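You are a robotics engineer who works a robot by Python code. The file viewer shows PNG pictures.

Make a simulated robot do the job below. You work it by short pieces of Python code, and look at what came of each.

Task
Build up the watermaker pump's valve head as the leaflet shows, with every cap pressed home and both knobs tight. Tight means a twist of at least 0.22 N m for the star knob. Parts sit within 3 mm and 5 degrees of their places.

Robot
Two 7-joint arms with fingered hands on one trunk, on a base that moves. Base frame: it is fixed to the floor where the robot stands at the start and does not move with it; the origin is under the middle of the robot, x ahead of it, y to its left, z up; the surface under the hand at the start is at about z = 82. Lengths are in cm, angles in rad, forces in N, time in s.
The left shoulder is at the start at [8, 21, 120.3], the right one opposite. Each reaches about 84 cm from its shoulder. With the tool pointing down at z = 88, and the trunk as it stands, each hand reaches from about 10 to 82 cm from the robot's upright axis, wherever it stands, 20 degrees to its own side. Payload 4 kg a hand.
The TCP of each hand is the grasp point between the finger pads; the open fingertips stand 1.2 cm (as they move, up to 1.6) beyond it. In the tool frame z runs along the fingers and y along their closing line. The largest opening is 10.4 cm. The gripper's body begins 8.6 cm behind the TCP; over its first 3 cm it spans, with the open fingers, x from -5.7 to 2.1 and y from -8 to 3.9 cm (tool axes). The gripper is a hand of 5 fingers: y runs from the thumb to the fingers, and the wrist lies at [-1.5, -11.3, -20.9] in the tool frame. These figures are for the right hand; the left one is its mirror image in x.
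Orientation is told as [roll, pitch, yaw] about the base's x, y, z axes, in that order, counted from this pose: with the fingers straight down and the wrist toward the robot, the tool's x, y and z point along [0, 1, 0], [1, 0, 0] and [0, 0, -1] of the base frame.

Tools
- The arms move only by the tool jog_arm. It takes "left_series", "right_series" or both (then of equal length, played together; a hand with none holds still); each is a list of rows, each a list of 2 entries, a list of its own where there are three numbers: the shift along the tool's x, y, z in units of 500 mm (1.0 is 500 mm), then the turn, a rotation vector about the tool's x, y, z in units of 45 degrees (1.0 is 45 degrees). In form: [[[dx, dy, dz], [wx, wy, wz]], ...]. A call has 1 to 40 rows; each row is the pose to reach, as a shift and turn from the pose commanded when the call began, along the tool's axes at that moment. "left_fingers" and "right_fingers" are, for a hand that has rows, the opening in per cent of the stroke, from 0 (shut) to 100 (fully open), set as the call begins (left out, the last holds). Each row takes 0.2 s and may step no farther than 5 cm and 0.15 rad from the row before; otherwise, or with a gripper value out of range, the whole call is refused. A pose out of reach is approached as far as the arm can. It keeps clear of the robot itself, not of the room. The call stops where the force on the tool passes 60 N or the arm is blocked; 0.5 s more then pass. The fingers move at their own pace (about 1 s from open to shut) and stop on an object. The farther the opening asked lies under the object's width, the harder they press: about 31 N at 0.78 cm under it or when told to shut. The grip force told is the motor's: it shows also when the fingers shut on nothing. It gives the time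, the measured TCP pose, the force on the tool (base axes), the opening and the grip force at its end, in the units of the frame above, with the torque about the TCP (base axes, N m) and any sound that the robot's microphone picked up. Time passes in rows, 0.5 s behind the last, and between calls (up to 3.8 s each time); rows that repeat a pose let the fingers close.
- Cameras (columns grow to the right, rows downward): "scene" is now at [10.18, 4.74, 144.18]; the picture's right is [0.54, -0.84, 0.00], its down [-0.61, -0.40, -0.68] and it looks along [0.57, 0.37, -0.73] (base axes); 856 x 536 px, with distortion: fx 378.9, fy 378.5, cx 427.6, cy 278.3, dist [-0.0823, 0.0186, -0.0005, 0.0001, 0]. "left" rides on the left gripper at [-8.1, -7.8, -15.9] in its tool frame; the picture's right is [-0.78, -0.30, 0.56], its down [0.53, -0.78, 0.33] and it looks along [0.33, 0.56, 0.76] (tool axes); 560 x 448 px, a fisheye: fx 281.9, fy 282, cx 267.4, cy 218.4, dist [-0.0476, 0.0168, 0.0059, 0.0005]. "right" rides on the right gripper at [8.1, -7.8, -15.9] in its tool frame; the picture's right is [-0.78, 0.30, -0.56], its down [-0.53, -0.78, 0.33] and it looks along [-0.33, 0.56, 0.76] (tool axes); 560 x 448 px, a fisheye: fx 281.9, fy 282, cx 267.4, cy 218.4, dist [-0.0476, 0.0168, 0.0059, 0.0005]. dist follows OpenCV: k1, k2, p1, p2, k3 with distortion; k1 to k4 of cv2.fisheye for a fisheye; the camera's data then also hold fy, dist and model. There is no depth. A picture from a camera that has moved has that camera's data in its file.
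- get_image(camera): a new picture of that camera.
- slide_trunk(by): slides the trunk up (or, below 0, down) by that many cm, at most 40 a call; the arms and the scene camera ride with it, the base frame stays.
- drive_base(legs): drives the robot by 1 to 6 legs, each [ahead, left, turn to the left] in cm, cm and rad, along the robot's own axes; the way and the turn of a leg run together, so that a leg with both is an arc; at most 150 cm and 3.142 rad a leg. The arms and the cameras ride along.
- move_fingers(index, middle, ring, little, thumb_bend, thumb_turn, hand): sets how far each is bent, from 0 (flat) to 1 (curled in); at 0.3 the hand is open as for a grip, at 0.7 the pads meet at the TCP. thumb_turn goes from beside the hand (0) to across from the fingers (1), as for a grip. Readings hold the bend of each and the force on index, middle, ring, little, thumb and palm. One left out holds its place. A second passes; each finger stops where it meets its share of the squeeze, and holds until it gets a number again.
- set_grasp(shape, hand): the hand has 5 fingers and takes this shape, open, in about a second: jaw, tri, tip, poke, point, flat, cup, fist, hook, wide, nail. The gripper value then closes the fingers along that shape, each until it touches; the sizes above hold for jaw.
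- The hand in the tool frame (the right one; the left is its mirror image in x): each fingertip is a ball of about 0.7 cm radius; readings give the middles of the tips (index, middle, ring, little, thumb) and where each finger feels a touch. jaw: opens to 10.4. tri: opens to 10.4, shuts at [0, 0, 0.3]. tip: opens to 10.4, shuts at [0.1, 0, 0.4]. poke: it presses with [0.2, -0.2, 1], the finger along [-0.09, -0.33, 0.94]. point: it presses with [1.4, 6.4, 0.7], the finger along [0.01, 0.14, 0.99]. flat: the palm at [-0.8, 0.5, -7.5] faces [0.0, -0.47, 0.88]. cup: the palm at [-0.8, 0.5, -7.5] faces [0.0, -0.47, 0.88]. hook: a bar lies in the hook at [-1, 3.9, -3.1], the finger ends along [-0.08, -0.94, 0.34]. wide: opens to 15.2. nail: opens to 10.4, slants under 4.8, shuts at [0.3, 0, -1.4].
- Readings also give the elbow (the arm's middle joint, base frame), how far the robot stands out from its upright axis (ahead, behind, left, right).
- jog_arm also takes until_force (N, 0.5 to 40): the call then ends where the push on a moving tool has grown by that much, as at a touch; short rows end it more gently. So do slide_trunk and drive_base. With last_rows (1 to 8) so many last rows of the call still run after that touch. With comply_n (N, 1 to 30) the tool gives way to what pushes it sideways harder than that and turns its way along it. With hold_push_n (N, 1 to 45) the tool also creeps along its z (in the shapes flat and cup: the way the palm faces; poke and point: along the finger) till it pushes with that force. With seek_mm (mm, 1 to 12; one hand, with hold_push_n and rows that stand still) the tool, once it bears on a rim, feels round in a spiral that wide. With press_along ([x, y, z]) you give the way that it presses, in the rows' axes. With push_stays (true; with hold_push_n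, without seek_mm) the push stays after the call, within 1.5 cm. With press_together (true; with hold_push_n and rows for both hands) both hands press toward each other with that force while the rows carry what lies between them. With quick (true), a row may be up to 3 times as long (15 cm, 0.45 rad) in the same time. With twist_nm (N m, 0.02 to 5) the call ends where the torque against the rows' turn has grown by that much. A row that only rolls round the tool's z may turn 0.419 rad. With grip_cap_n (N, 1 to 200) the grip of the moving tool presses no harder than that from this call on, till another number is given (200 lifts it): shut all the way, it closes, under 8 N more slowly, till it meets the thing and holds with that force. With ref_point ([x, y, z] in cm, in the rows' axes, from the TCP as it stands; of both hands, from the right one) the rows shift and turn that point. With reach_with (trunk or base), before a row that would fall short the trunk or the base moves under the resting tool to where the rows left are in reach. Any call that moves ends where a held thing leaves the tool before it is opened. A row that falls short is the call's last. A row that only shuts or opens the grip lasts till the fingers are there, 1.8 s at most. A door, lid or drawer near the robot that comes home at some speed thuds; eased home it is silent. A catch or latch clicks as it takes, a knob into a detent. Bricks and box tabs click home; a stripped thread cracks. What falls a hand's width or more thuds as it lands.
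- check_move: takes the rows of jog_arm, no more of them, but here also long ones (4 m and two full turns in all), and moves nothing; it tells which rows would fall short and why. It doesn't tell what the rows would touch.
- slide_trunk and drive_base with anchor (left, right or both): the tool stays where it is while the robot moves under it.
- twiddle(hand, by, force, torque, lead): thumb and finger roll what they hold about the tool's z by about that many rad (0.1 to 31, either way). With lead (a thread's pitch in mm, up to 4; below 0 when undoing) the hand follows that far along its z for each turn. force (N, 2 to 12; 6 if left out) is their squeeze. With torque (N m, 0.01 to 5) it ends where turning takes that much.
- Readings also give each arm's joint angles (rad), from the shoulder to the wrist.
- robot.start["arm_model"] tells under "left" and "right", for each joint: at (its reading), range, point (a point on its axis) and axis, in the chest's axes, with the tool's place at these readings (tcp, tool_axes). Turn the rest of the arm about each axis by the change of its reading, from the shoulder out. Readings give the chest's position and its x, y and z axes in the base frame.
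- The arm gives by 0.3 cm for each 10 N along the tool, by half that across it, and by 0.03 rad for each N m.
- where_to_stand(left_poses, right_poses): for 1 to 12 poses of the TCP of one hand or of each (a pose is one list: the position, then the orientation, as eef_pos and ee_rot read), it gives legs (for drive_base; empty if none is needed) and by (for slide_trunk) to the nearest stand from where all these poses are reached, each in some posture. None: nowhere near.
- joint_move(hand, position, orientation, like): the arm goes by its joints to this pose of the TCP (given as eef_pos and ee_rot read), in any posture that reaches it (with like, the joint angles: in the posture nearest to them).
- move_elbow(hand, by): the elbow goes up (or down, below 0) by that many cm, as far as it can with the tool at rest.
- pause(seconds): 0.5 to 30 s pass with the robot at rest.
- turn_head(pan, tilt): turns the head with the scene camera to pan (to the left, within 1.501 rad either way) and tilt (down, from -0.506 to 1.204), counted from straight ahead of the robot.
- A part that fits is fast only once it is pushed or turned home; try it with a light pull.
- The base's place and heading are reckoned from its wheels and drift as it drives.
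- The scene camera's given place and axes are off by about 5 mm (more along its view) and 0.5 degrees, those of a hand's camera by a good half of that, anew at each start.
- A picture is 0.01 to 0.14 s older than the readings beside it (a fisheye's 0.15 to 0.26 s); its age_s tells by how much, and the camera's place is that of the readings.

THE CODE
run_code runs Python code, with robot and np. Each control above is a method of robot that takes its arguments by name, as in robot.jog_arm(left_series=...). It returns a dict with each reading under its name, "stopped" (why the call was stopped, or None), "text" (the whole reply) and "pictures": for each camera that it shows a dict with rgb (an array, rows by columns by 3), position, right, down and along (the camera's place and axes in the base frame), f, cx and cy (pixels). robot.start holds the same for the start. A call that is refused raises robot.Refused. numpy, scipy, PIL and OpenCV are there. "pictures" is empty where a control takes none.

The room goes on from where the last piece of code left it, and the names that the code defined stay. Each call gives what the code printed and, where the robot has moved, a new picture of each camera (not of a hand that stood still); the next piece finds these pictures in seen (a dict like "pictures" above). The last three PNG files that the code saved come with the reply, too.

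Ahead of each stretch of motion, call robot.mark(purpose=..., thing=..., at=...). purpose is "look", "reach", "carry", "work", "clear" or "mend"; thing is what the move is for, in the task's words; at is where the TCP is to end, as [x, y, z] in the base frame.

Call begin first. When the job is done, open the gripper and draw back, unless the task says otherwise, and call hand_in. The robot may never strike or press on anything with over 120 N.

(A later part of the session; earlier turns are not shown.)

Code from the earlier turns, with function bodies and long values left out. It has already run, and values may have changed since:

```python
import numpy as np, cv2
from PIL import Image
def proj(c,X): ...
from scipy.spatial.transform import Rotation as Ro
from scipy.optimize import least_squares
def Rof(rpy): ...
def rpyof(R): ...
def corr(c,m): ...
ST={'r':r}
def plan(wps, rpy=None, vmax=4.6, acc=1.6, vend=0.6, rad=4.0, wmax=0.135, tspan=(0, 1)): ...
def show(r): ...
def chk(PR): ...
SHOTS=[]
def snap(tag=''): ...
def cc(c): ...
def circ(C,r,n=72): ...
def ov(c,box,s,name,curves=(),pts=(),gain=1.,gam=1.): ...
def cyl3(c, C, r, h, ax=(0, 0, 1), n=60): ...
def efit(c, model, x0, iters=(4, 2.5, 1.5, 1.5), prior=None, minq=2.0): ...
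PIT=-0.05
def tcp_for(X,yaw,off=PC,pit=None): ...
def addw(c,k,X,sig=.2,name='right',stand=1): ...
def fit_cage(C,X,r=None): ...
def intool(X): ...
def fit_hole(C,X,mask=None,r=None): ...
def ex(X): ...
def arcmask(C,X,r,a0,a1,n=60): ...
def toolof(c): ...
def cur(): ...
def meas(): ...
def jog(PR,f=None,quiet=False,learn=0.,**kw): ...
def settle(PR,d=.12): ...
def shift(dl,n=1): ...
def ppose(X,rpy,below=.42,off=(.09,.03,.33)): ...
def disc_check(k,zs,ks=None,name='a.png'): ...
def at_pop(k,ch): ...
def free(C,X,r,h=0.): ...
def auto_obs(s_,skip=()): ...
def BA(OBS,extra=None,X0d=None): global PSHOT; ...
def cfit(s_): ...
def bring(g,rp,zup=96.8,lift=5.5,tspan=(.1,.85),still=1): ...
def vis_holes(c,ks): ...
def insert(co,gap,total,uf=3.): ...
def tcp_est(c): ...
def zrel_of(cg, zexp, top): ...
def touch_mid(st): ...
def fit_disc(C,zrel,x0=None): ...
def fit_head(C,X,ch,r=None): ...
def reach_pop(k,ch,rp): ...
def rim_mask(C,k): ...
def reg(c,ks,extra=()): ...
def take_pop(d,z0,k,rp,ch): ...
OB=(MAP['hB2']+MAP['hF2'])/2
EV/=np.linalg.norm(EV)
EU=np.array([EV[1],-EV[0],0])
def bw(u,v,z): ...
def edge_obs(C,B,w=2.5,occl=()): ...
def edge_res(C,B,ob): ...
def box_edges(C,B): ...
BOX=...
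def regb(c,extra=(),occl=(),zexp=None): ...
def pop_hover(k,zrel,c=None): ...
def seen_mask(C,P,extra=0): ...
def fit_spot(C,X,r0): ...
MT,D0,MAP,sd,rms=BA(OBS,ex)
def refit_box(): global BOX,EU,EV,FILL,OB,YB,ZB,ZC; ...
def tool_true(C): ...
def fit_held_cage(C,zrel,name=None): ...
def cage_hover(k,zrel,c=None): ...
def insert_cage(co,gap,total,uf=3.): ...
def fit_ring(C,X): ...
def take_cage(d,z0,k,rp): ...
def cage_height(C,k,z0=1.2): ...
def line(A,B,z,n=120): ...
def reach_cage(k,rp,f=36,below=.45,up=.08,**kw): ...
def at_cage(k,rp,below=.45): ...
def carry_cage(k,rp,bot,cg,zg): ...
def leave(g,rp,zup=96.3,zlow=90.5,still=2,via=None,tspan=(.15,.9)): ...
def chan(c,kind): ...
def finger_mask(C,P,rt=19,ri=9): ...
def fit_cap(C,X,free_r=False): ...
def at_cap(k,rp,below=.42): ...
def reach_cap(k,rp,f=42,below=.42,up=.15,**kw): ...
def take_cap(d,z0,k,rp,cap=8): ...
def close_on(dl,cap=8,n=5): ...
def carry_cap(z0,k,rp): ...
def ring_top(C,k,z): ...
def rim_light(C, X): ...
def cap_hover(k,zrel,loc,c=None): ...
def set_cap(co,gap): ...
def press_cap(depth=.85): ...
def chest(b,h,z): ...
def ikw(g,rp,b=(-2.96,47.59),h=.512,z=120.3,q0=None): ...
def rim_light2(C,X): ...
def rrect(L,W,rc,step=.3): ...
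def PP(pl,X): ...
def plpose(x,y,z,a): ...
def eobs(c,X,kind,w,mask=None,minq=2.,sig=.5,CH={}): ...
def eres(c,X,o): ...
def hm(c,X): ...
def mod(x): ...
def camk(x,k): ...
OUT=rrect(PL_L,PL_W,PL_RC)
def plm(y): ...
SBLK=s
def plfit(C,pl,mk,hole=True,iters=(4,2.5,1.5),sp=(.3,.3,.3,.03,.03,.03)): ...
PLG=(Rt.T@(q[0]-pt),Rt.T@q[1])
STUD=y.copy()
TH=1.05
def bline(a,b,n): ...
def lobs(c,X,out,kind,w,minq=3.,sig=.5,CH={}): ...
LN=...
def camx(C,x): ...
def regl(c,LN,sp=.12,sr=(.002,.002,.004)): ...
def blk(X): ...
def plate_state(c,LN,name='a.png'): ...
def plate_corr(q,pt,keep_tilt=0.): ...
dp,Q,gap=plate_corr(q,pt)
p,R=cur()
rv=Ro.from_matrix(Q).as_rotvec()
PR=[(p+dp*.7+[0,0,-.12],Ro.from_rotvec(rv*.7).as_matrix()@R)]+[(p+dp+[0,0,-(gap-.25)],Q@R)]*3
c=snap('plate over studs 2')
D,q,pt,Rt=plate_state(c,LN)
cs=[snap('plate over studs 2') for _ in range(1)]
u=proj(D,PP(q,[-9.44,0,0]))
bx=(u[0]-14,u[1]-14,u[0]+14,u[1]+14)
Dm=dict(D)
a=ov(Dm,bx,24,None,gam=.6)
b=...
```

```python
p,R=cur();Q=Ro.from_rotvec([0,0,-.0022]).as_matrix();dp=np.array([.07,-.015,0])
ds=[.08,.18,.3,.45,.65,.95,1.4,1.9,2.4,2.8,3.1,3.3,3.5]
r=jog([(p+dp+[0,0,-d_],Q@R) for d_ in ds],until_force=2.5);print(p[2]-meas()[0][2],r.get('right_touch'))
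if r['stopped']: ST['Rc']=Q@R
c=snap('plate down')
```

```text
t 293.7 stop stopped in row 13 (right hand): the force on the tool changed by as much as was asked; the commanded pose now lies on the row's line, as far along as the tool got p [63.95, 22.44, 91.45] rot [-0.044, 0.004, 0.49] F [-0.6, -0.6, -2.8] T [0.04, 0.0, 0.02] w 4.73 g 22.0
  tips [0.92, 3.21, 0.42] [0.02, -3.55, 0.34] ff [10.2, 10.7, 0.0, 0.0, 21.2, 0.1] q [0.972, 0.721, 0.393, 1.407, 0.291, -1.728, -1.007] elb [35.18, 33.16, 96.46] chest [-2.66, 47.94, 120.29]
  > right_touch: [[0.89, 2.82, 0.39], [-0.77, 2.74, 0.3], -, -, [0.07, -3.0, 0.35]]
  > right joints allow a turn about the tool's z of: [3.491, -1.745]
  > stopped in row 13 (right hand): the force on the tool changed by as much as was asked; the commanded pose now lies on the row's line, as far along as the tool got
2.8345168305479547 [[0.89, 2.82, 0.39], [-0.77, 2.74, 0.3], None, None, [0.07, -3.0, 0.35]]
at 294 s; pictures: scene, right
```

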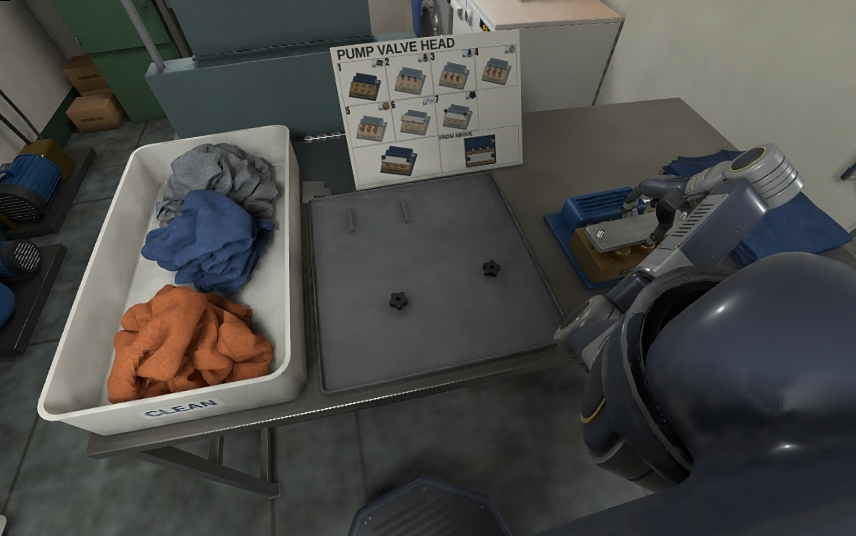

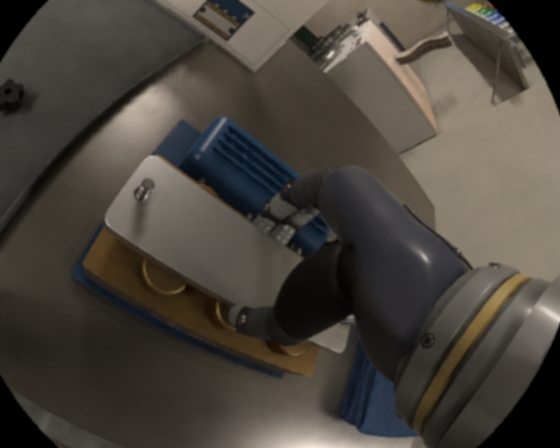

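```python
LN2=[(bline((BOX[0],10.2),(BOX[0],-10.2),60),-EU),(bline((-4.9,BOX[3]),(-2.6,BOX[3]),10),EV),(bline((-4.9,BOX[2]),(-3.,BOX[2]),8),-EV)]
D,q,pt,Rt=plate_state(c,LN2);print(pt,toolof(c)[0],rpyof(Rt))
s=robot.get_image(camera='scene')['pictures']['scene'];ov(s,(560,185,710,295),8,'b.png',gam=.7);
```

```text
reg [ 0.012 -0.092 -0.077  0.     0.001 -0.005] [(60, 0.2), (10, 0.1), (8, 0.18)]
slip [-0.038 -0.036  0.017  0.029 -0.002  0.002] [0.09, 82]
left [ 0.046  9.402 91.363] right [ 0.106 -9.398 91.25 ] centre [ 0.076  0.002 91.306] tilt -0.005 -0.006
[63.872 22.3   91.414] [63.908 22.467 91.505] [-0.043  0.003  0.485]
at 294 s; pictures: a.png, b.png
```

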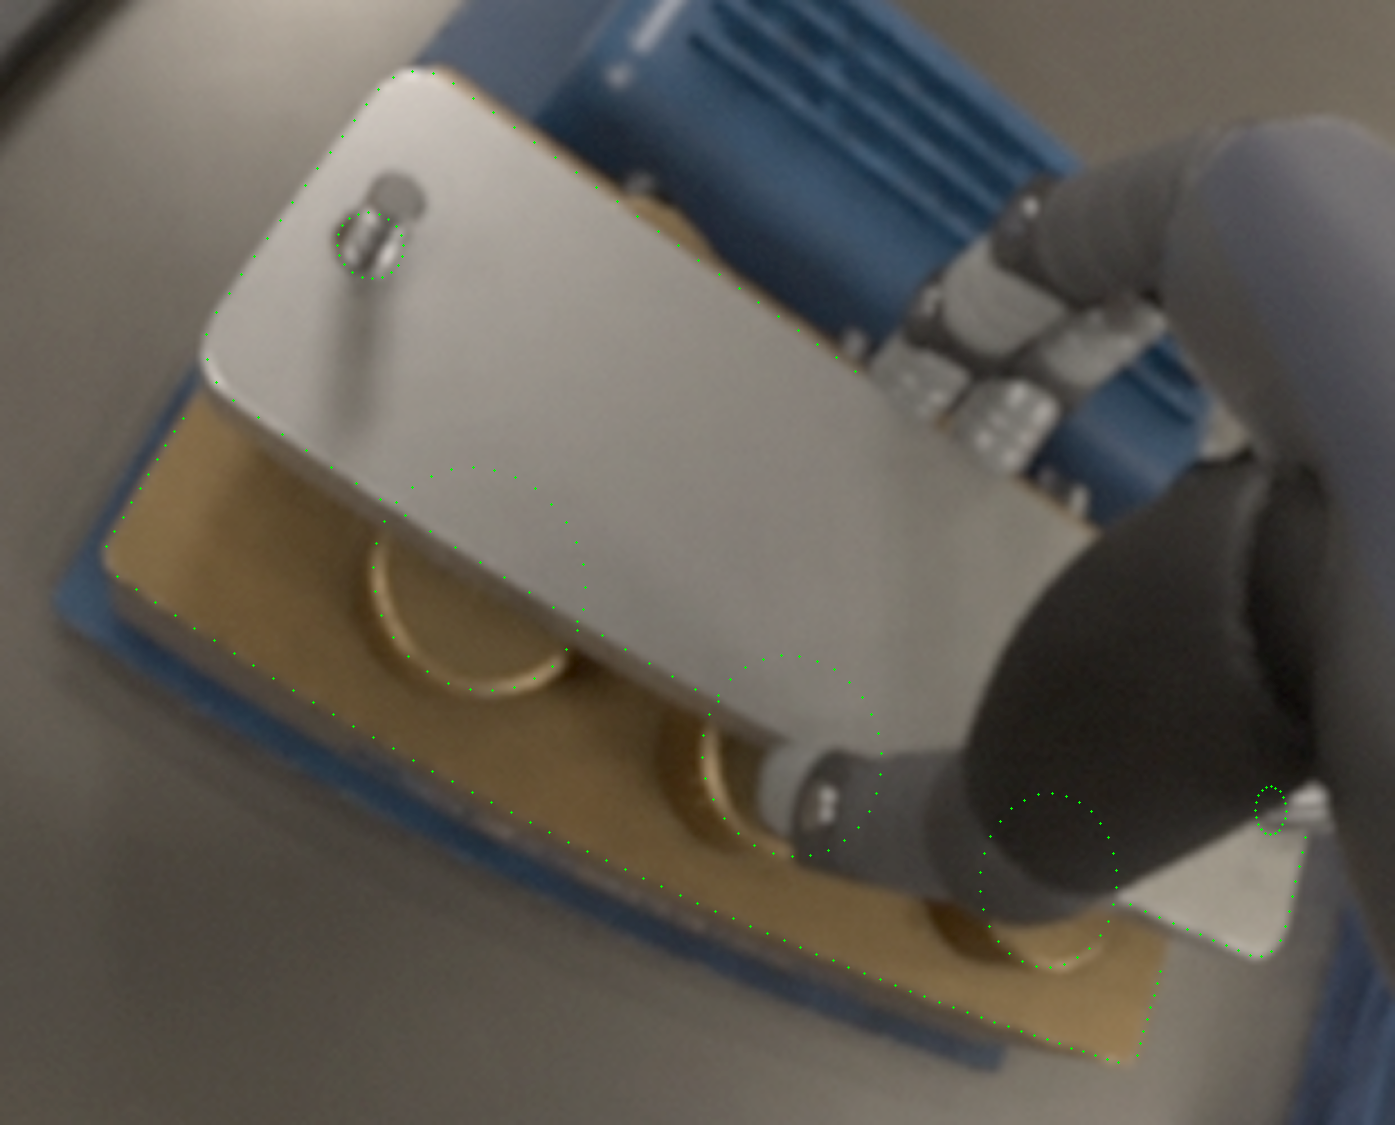

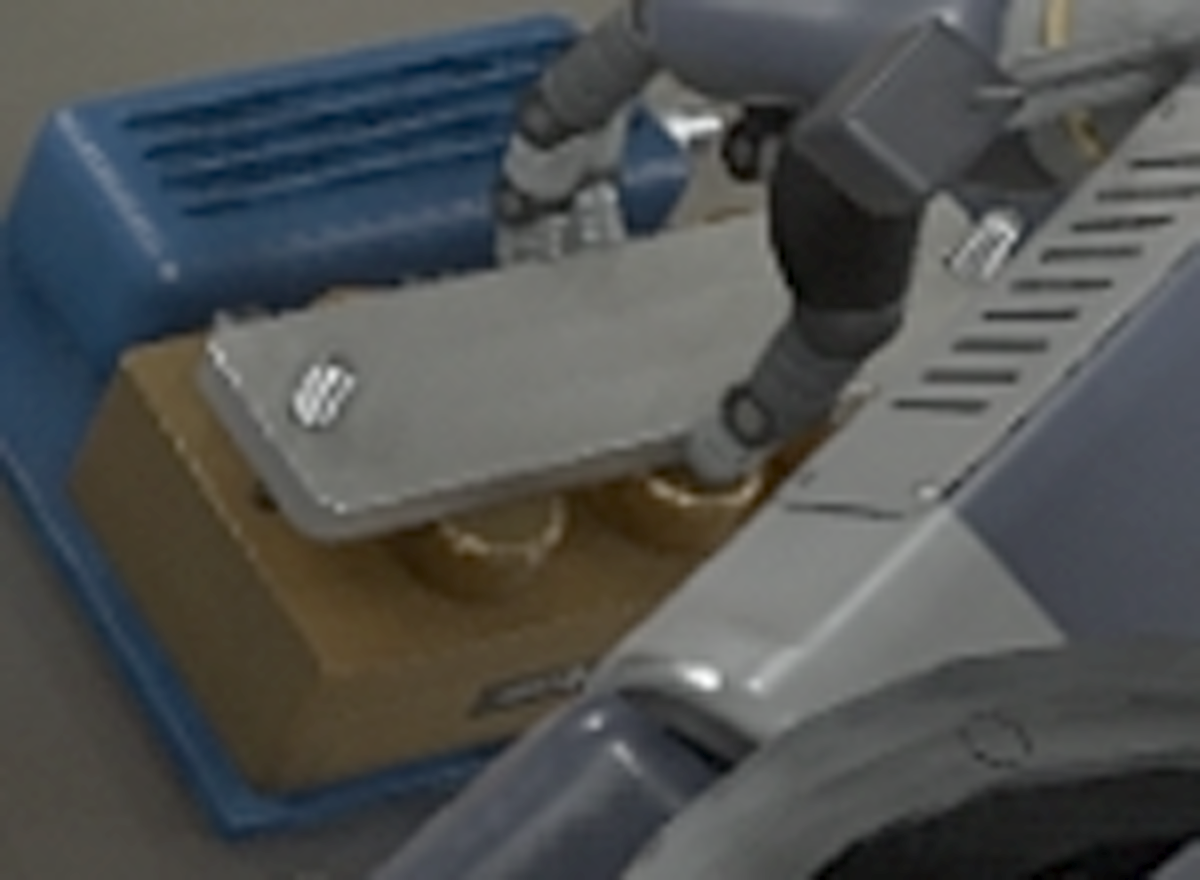

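```python
p,R=cur();dp=-EU*.05
r=jog([(p+dp+[0,0,-d_],R) for d_ in(.08,.18,.28,.38,.48,.58,.7)],until_force=6);print(p[2]-meas()[0][2],r.get('right_touch'))
c=snap('plate down 2');D,q,pt,Rt=plate_state(c,LN2);print(pt,toolof(c)[0],rpyof(Rt))
```

```text
t 295.3 stop stopped in row 5 (right hand): the force on the tool changed by as much as was asked; the commanded pose now lies on the row's line, as far along as the tool got p [63.9, 22.42, 91.42] rot [-0.045, -0.003, 0.489] F [0.1, 0.2, -0.1] T [0.01, -0.04, -0.02] w 4.73 g 22.1
  tips [0.92, 3.21, 0.42] [0.02, -3.55, 0.34] ff [10.5, 10.9, 0.0, 0.0, 21.6, 0.1] q [0.972, 0.716, 0.394, 1.41, 0.297, -1.724, -1.009] elb [34.89, 33.41, 96.16] chest [-2.65, 47.7, 120.24]
  > right_touch: [[0.89, 2.77, 0.35], [-0.75, 2.82, 0.45], -, -, [-0.04, -3.06, 0.23]]
  > right joints allow a turn about the tool's z of: [3.491, -1.745]
  > stopped in row 5 (right hand): the force on the tool changed by as much as was asked; the commanded pose now lies on the row's line, as far along as the tool got
0.030000000000001137 [[0.89, 2.77, 0.35], [-0.75, 2.82, 0.45], None, None, [-0.04, -3.06, 0.23]]
reg [ 0.011 -0.158 -0.019 -0.     0.001 -0.002] [(60, 0.2), (10, 0.05), (8, 0.22)]
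slip [-0.03  -0.029  0.014  0.029 -0.003  0.002] [0.09, 81]
left [ 0.015  9.41  91.282] right [ 0.049 -9.39  91.228] centre [ 0.032  0.01  91.255] tilt -0.0088 -0.0029
[63.82  22.279 91.364] [63.842 22.477 91.396] [-0.045 -0.001  0.485]
at 295 s; pictures: scene, a.png
```

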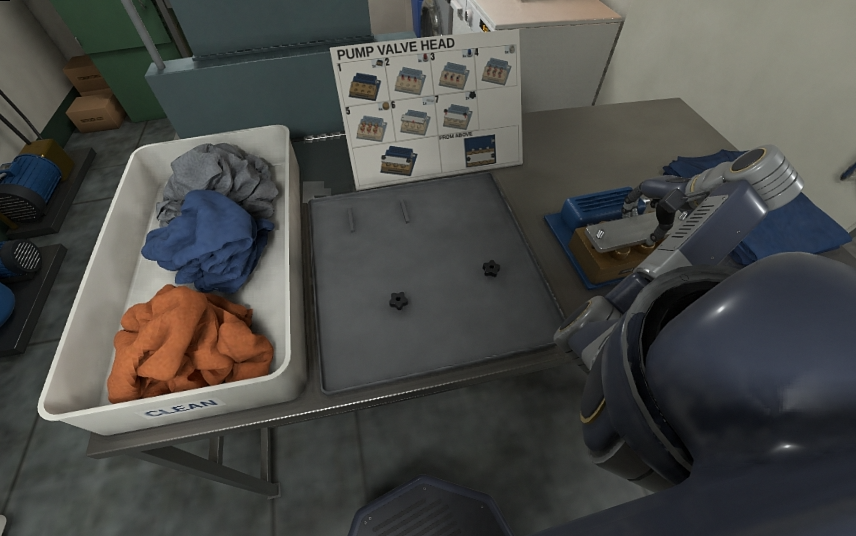

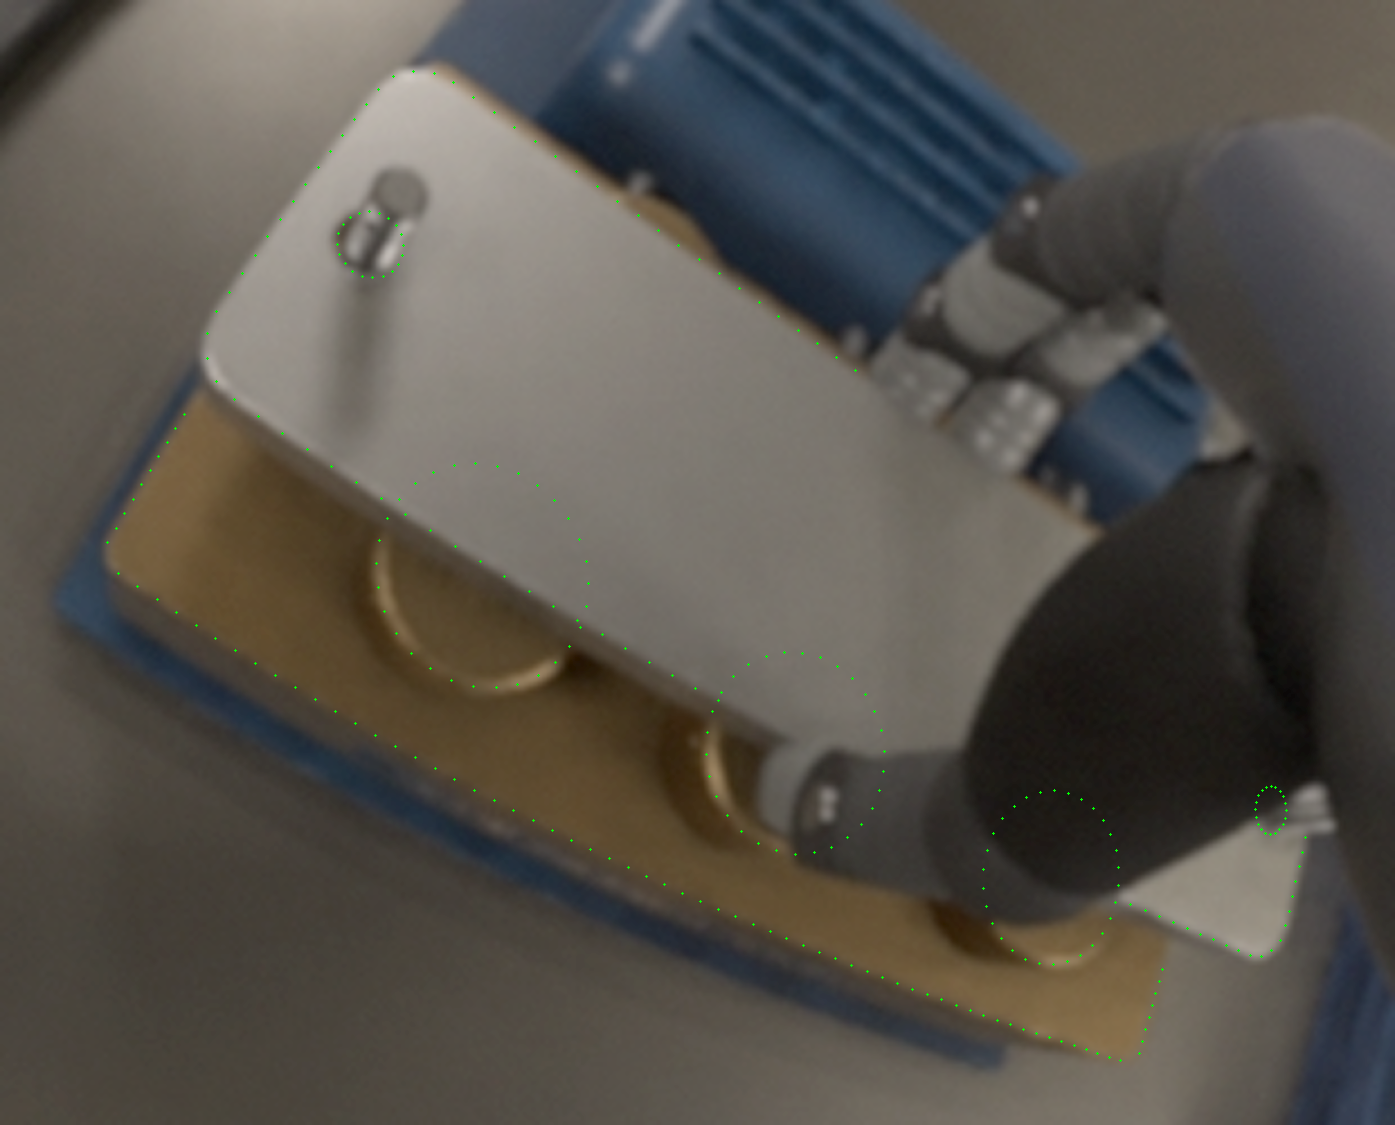

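```python
PLTOP=91.25
tiles=[]
for i,k in[(8,'knobR'),(29,'knobR'),(70,'knobR'),(71,'knobR'),(71,'knobL'),(23,'knobL'),(57,'knobR'),(33,'knobL'),(42,'knobL'),(63,'knobL'),(16,'knobR'),(76,'knobL')]:
    Ck=cc(SHOTS[i]);u=np.clip(proj(Ck,MAP[k]-[0,0,.6]),[45,45],[515,403]);t=ov(Ck,(u[0]-45,u[1]-45,u[0]+45,u[1]+45),4,None,gam=.55)
    T=np.zeros((360,360,3),np.uint8);T[:t.shape[0],:t.shape[1]]=t[:360,:360];cv2.putText(T,f'{i} {k}',(5,20),0,.7,(255,255,0),2);tiles.append(T)
Image.fromarray(np.vstack([np.hstack(tiles[j:j+4]) for j in range(0,12,4)])).save('a.png')
S=corr(SBLK,MT['scene']) if 'scene' in MT else SBLK
ov(S,(560,185,710,295),9,'b.png',curves=[circ(MAP[k]+[0,0,1.76],1.6,24) for k in('hF1','hF2','hF3','hB1','hB2','hB3')]+[bline((BOX[0],10.2),(BOX[0],-10.2),30),bline((-5,BOX[3]),(5,BOX[3]),15)],gam=.8);
```

```text
at 295 s; pictures: a.png, b.png
```

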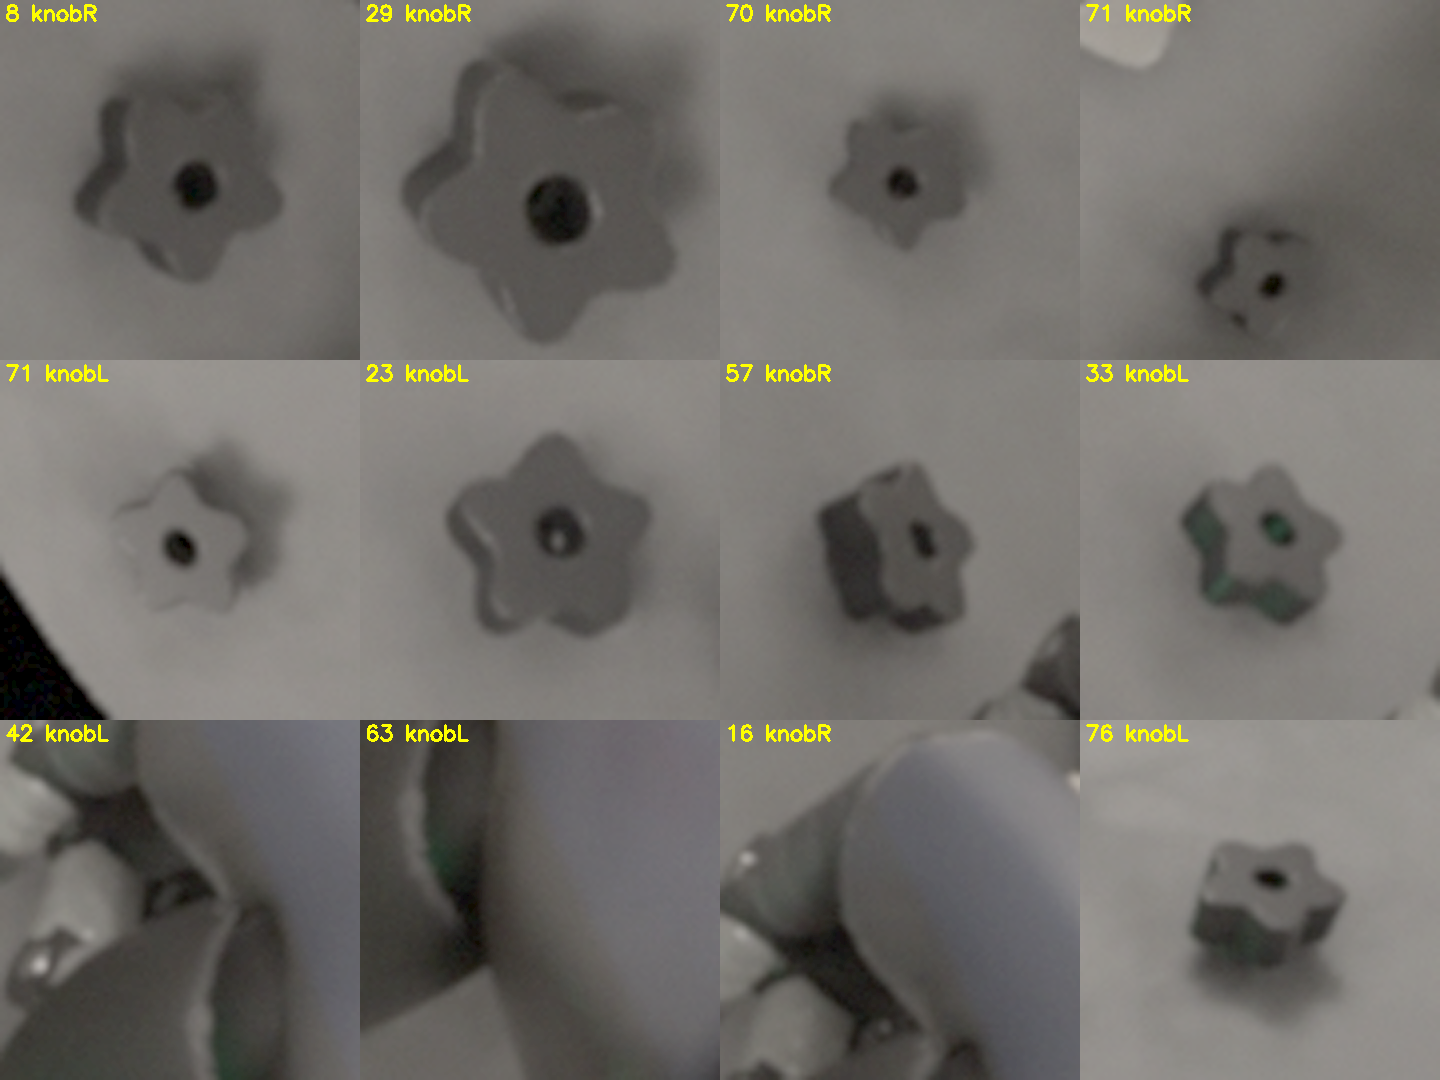

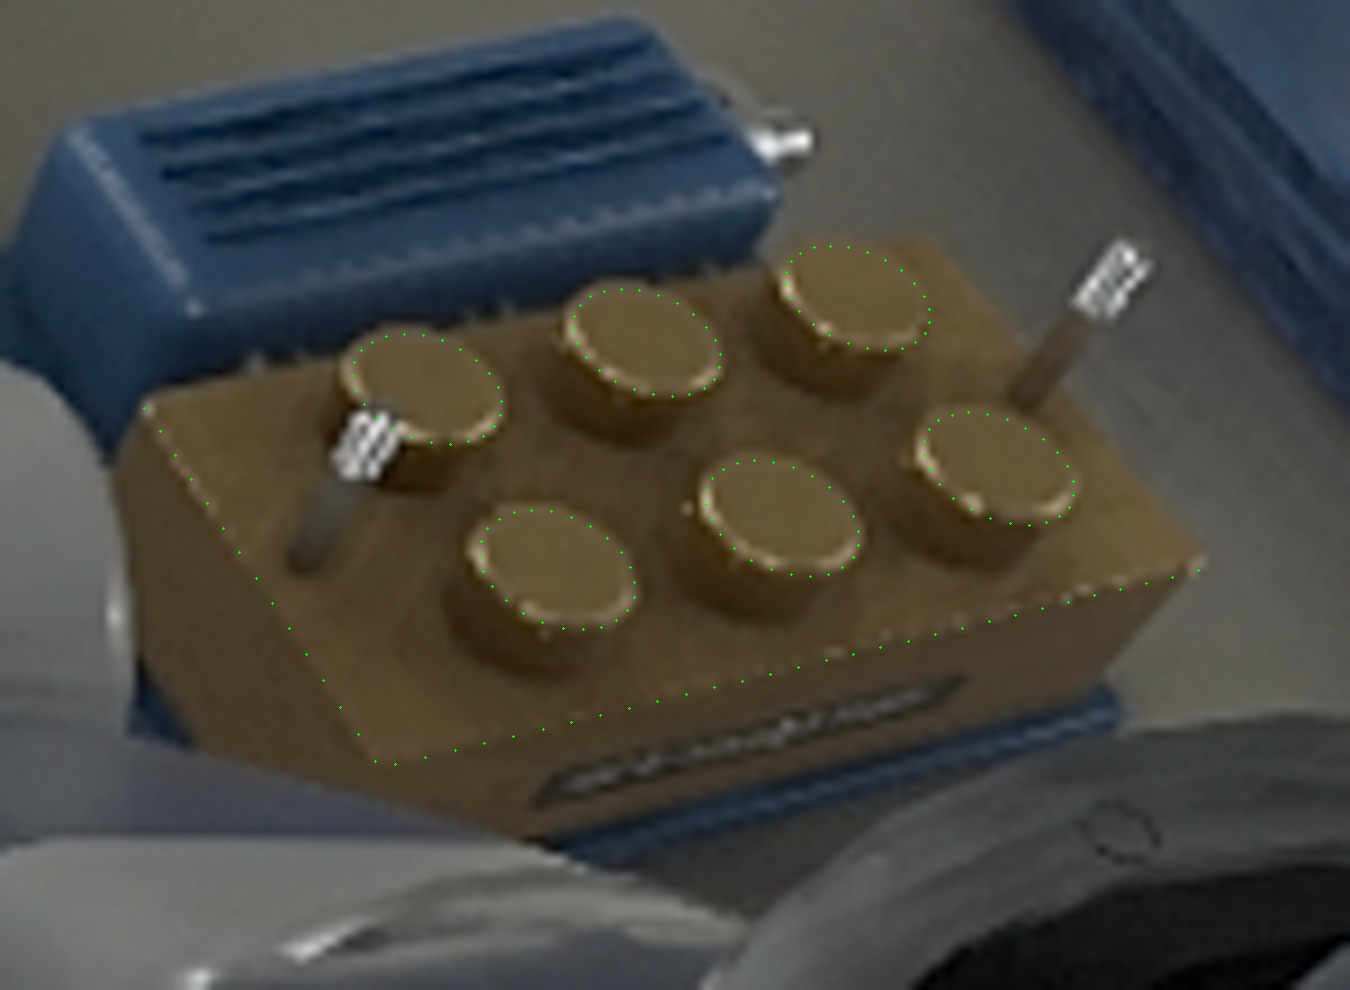

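```python
def star(X,ph,R0=1.6,A=.25,n=100,dz=0.):
    t=np.linspace(0,2*np.pi,n,endpoint=False);r=R0+A*np.cos(5*(t-ph));return np.array(X)+np.c_[r*np.cos(t),r*np.sin(t),dz+0*t]
def spot_uv(C,X):
    Y,r_,e=fit_spot(C,X,.46);return proj(C,Y),r_
for k,ids in[('knobR',[8,9,29,30,57,58,71]),('knobL',[23,24,33,34,26,71,75,76])]:
    Cs_=[cc(SHOTS[i]) for i in ids];U=[spot_uv(C_,MAP[k]) for C_ in Cs_]
    s=least_squares(lambda X:np.concatenate([proj(C_,X)-u for C_,(u,_) in zip(Cs_,U)]),MAP[k],loss='soft_l1');print(k,s.x,s.fun.round(1),[round(r_,2) for _,r_ in U]);MAP[k]=s.x
def top_view(C,X,half=2.6,n=312,gam=.55):
    g=np.linspace(-half,half,n);xx_,yy_=np.meshgrid(g,-g);P=np.c_[X[0]+xx_.ravel(),X[1]+yy_.ravel(),np.full(n*n,X[2])];uv=proj(C,P).astype(np.float32)
    im=cv2.remap(C['rgb'],uv[:,0].reshape(n,n),uv[:,1].reshape(n,n),cv2.INTER_CUBIC);im=(255*(im/255.)**gam).astype(np.uint8)
    for r_ in(1.4,1.9): cv2.circle(im,(n//2,n//2),int(r_/half*n/2),(0,160,0),1)
    return im
T=[top_view(cc(SHOTS[i]),fit_spot(cc(SHOTS[i]),MAP[k],.46)[0]) for i,k in[(8,'knobR'),(29,'knobR'),(57,'knobR'),(70,'knobR'),(23,'knobL'),(33,'knobL'),(71,'knobL'),(76,'knobL')]]
Image.fromarray(np.vstack([np.hstack(T[:4]),np.hstack(T[4:])])).save('a.png')
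```

```text
knobR [53.405 48.692 84.277] [ 1.5  2.  -0.   0.  -0.3 -0.6 -0.3 -0.6  0.6  0.3 -0.6 -0.1  0.4  0.4] [np.float64(0.45), np.float64(0.46), np.float64(0.46), np.float64(0.46), np.float64(0.44), np.float64(0.43), np.float64(0.46)]
knobL [42.427 64.574 84.323] [-0.4 -0.1  1.2  1.1  0.4 -0.9 -0.5  0.4 -0.4  0.5  0.4 -0.4  0.1 -1.5  0.9  0.9] [np.float64(0.47), np.float64(0.47), np.float64(0.48), np.float64(0.49), np.float64(0.45), np.float64(0.49), np.float64(0.46), np.float64(0.47)]
at 295 s; pictures: a.png
```

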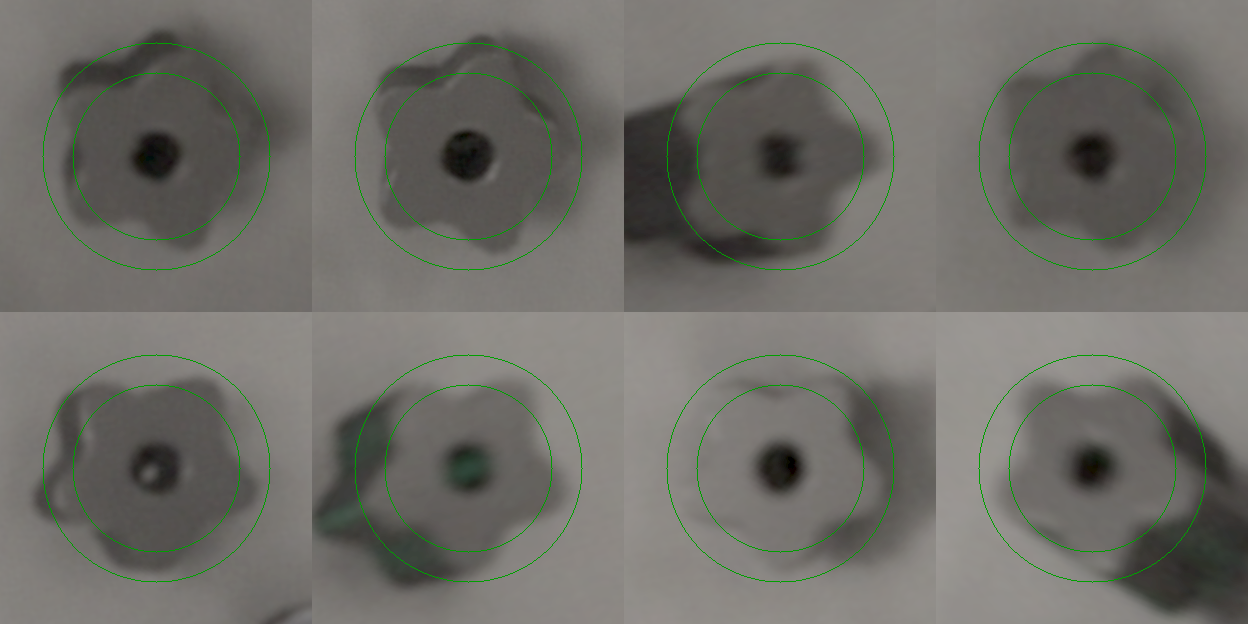

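```python
MAP['knobR']=np.array([53.41,48.74,84.29]);MAP['knobL']=np.array([42.39,64.57,84.29])
rp=[0,PIT,.63];g=MAP['knobR']+[0,0,3.2]
robot.mark(purpose='reach',thing='star knob',at=[g[0],g[1],84.15])
p,R=cur();p1=p+[0,0,.05];keep=ST['pc'];ST['pc']=p1
try: PR=settle(plan([[p1[0],p1[1],96.3],[57.6,37,96.3],[g[0],g[1],90.5],g],rp,rad=3,tspan=(.15,.9)))
finally: ST['pc']=keep
PR=[(p,R),(p1,R)]+PR
t=chk(PR);assert 'every row is in reach' in t
r=jog(PR,f=62,learn=.15)
r=robot.set_grasp(shape='tip',hand='right');ST['r']=r;show(r)
c=snap('over knobR');C=cc(c);now=tcp_est(c);C['position']=C['position']+now-toolof(c)[0]
Y,r_,e=fit_spot(C,MAP['knobR'],.46);print(Y,r_,e,now)
Image.fromarray(top_view(C,Y,n=624)).save('a.png')
s=robot.get_image(camera='scene')['pictures']['scene'];SPL=s;ov(s,(560,185,710,295),8,'b.png',gam=.8);
```

```text
every row is in reach
right fingertips at the last pose, as now bent (base frame): [[55.5, 51.3, 87.1], [56.5, 49.9, 87.1], [54.2, 46.2, 93.8], [54.8, 45.1, 94.3], [50.6, 46.6, 86.9]]
err [-0.13  0.07 -0.11] [-0.    -0.001 -0.   ]
t 299.9 stop None p [53.28, 48.81, 87.38] rot [-0.001, -0.051, 0.63] F [0.0, -0.3, 0.2] T [-0.02, -0.03, 0.01] w 6.52 g 0.1
  tips [0.72, 3.91, 0.4] [0.0, -4.06, 0.34] ff [0.0, 0.0, 0.0, 0.1, 0.1, 0.1] q [0.391, 0.164, 0.243, 1.96, 0.307, -1.51, -0.478] elb [19.68, 38.62, 90.35] chest [-2.78, 47.81, 120.21]
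  > right joints allow a turn about the tool's z of: [4.014, -3.491]
t 300.8 stop None p [53.29, 48.81, 87.4] rot [-0.001, -0.051, 0.63] F [-0.3, 0.1, 0.0] T [0.03, -0.01, -0.04] w 9.67 g 0.1
  tips [0.1, 5.64, 0.33] [-0.02, -5.91, 0.12] ff [0.0, 0.0, 0.0, 0.1, 0.0, 0.0] q [0.391, 0.166, 0.243, 1.962, 0.307, -1.51, -0.478] elb [19.68, 38.62, 90.35] chest [-2.78, 47.81, 120.21]
[53.471 48.993 84.29 ] 0.45520810843908655 [0.1, 40] [53.374 48.815 87.37 ]
at 303 s; pictures: scene, right, a.png, b.png
```

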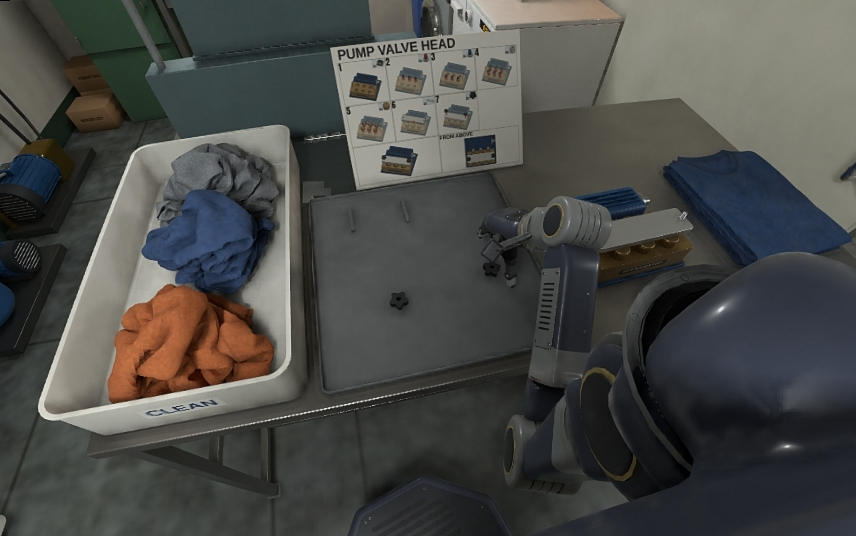

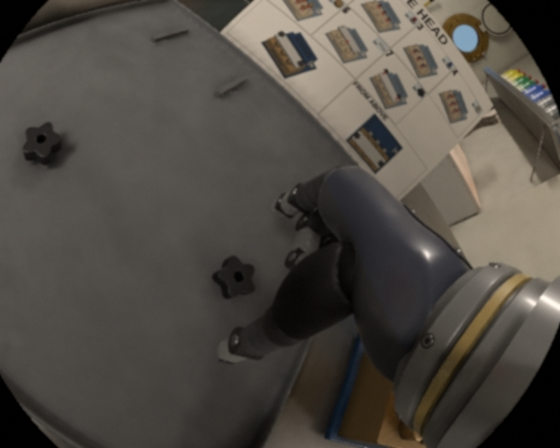

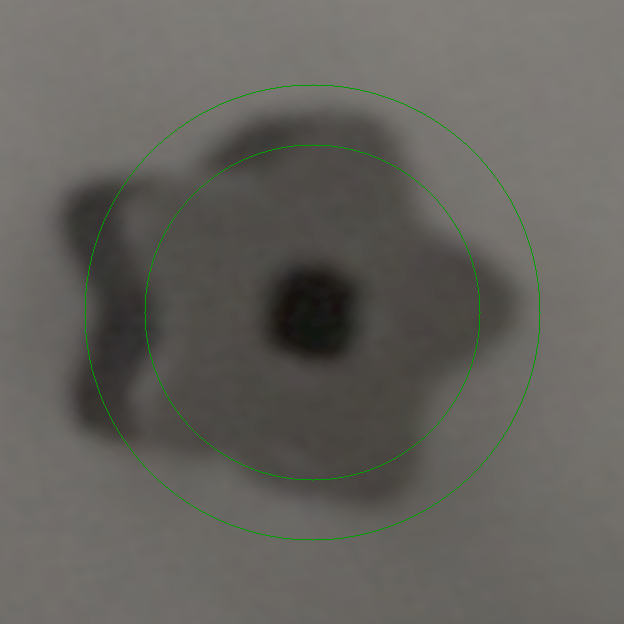

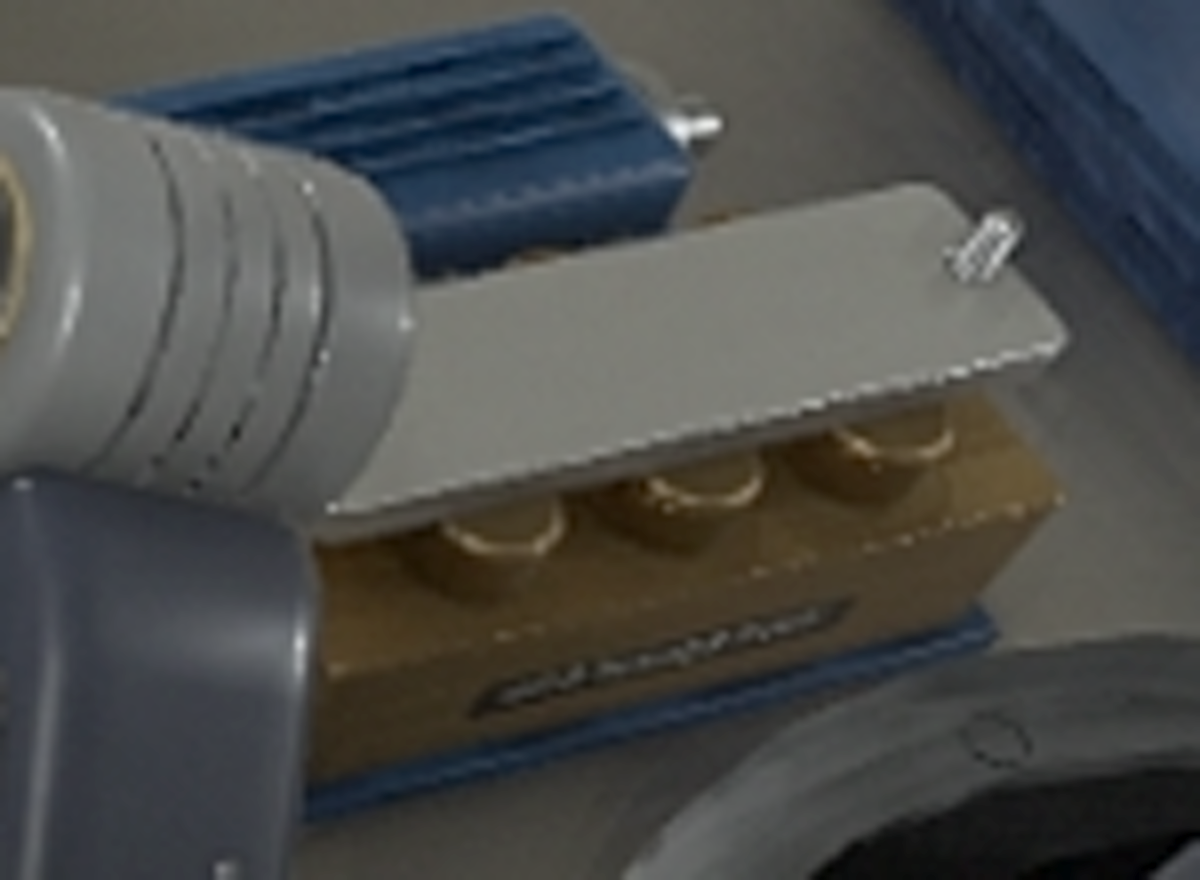

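```python
rpK=[0,PIT,.65];OFFN=np.array([.02,.02,.33])
dl=ppose(Y,rpK,below=.52,off=OFFN)-now;print(dl);p,R=cur()
PR=settle(plan([p+[dl[0],dl[1],-1.2],p+dl],rpK,rad=1,acc=1.,tspan=(0,.5)));PR+=[PR[-1]]*2
r=jog(PR,f=42,learn=.15)
def at_knob(X,rp):
    c=snap('at knob');C=cc(c);now=tcp_est(c);C['position']=C['position']+now-toolof(c)[0]
    Y,r_,e=fit_spot(C,X,.46);d=ppose(Y,rp,below=.52,off=OFFN)-now;print(Y,r_,e,now,'move',d,'tool',Rof(rp).T@d)
    ov(C,(200,215,310,325),6,'a.png',curves=[circ(Y,.46,20)],gam=.55);Image.fromarray(top_view(C,Y,n=624)).save('b.png');return Y,d,now
Y,d,now=at_knob(Y,rpK)
```

```text
[ 0.08   0.14  -3.272]
err [-0.025 -0.095 -0.213] [-0.    -0.001 -0.004]
t 306.8 stop None p [53.4, 48.82, 83.95] rot [-0.001, -0.051, 0.646] F [0.0, 0.1, 0.9] T [-0.02, 0.04, -0.03] w 4.38 g 0.1
  tips [0.03, 2.99, 0.45] [0.04, -2.91, 0.26] ff [0.0, 0.0, 0.1, 0.1, 0.0, 0.0] q [0.387, 0.105, 0.243, 1.895, 0.332, -1.395, -0.524] elb [18.01, 38.14, 90.27] chest [-2.78, 47.81, 120.21]
  > left_mean force: [-0.07, -0.12, 0.18]
  > right_mean force: [-0.11, 0.22, 0.05]
  > right joints allow a turn about the tool's z of: [3.84, -3.316]
[53.297 48.947 84.29 ] 0.4446315215033336 [0.17, 34] [53.332 48.819 84.006] move [-0.052  0.09   0.093] tool [ 0.104  0.018 -0.092]
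at 307 s; pictures: scene, right, a.png, b.png
```

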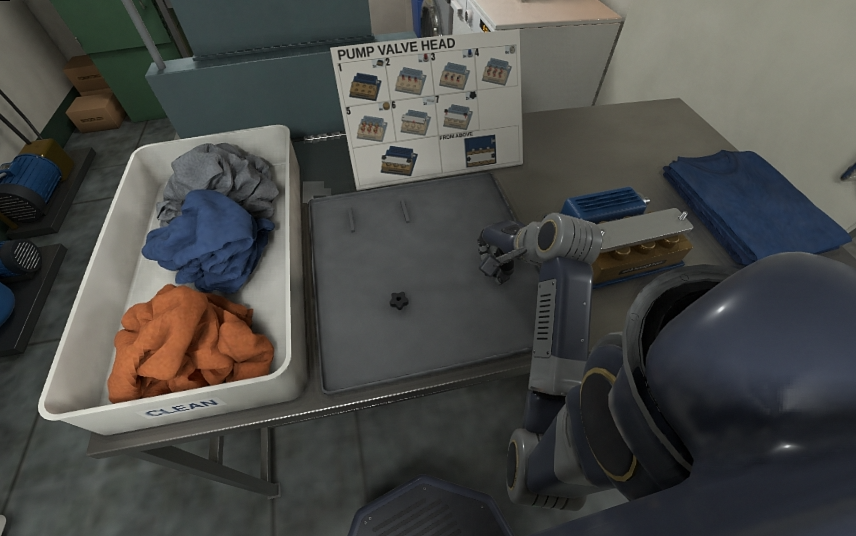

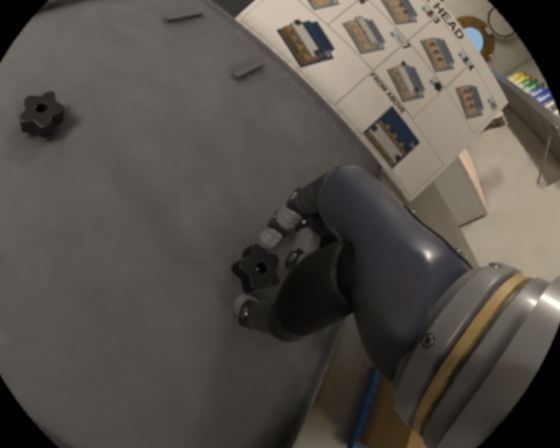

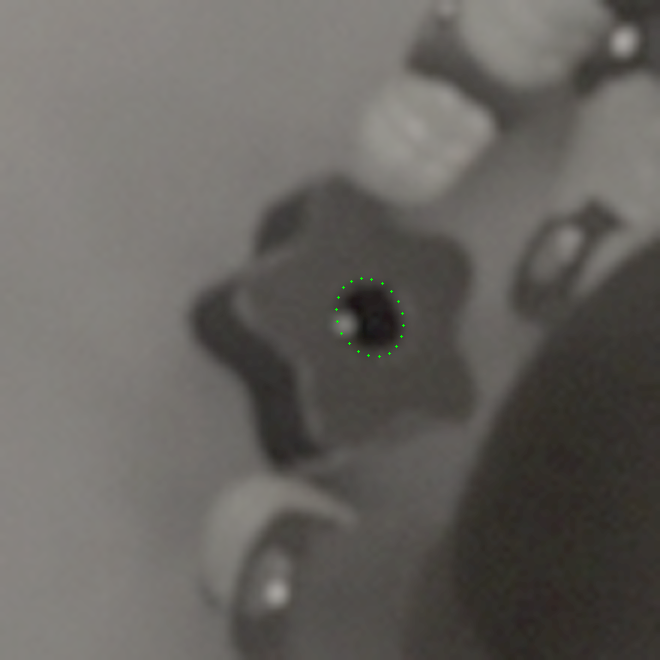

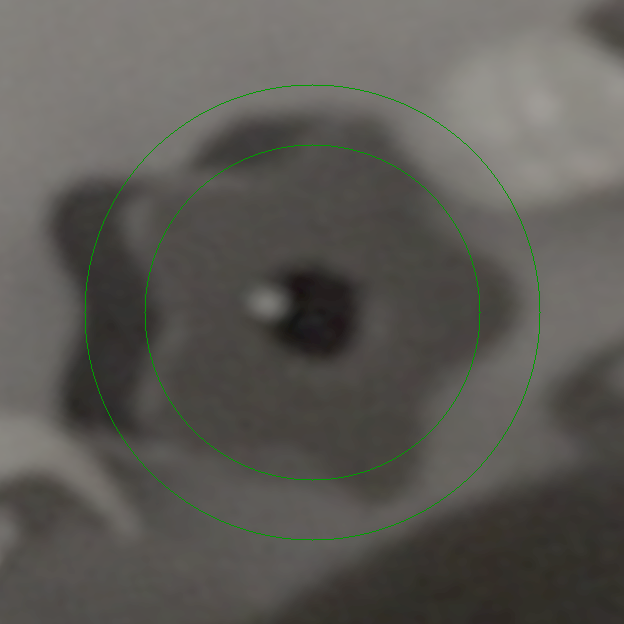

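```python
r=close_on(np.r_[d[:2]*.9,.04],cap=8,n=4)
cg=snap('grip knob');Cg=cc(cg);pg,Rg=tool_true(Cg);zrel,zg=zrel_of(cg,84.06,84.29)
X=pg+Rg@[0,0,-.2];X[2]=Cg['position'][2]-zrel;Y,r_,e=fit_spot(Cg,X,.46);l0=Rg.T@(Y-pg);print(l0,r_,e,touch_mid(r))
ov(Cg,(200,215,310,325),6,'a.png',curves=[circ(Y,.46,20)],gam=.55);Image.fromarray(top_view(Cg,Y,n=624)).save('b.png')
```

```text
err [ 0.145 -0.069 -0.057] [-0.    -0.001 -0.003]
t 308.7 stop None p [53.51, 48.88, 84.04] rot [-0.001, -0.051, 0.646] F [0.2, -0.1, 0.5] T [0.01, 0.0, -0.04] w 3.08 g 3.4
  tips [0.0, 2.12, 0.43] [0.06, -2.19, 0.28] ff [3.0, 0.0, 0.0, 0.1, 2.8, 0.0] q [0.386, 0.106, 0.243, 1.897, 0.33, -1.396, -0.52] elb [18.01, 38.14, 90.27] chest [-2.78, 47.81, 120.21]
  > left_mean force: [-0.05, 0.04, 0.16]
  > right_mean force: [0.11, 0.0, 0.21]
  > right_touch: [[0.08, 1.6, 0.28], -, -, -, [0.02, -1.54, 0.25]]
  > right joints allow a turn about the tool's z of: [3.84, -3.316]
tcp z [84.12 84.04 84.06]
[ 0.014  0.245 -0.212] 0.42490944489037535 [0.23, 40] [0.05  0.03  0.265]
at 309 s; pictures: scene, right, a.png, b.png
```

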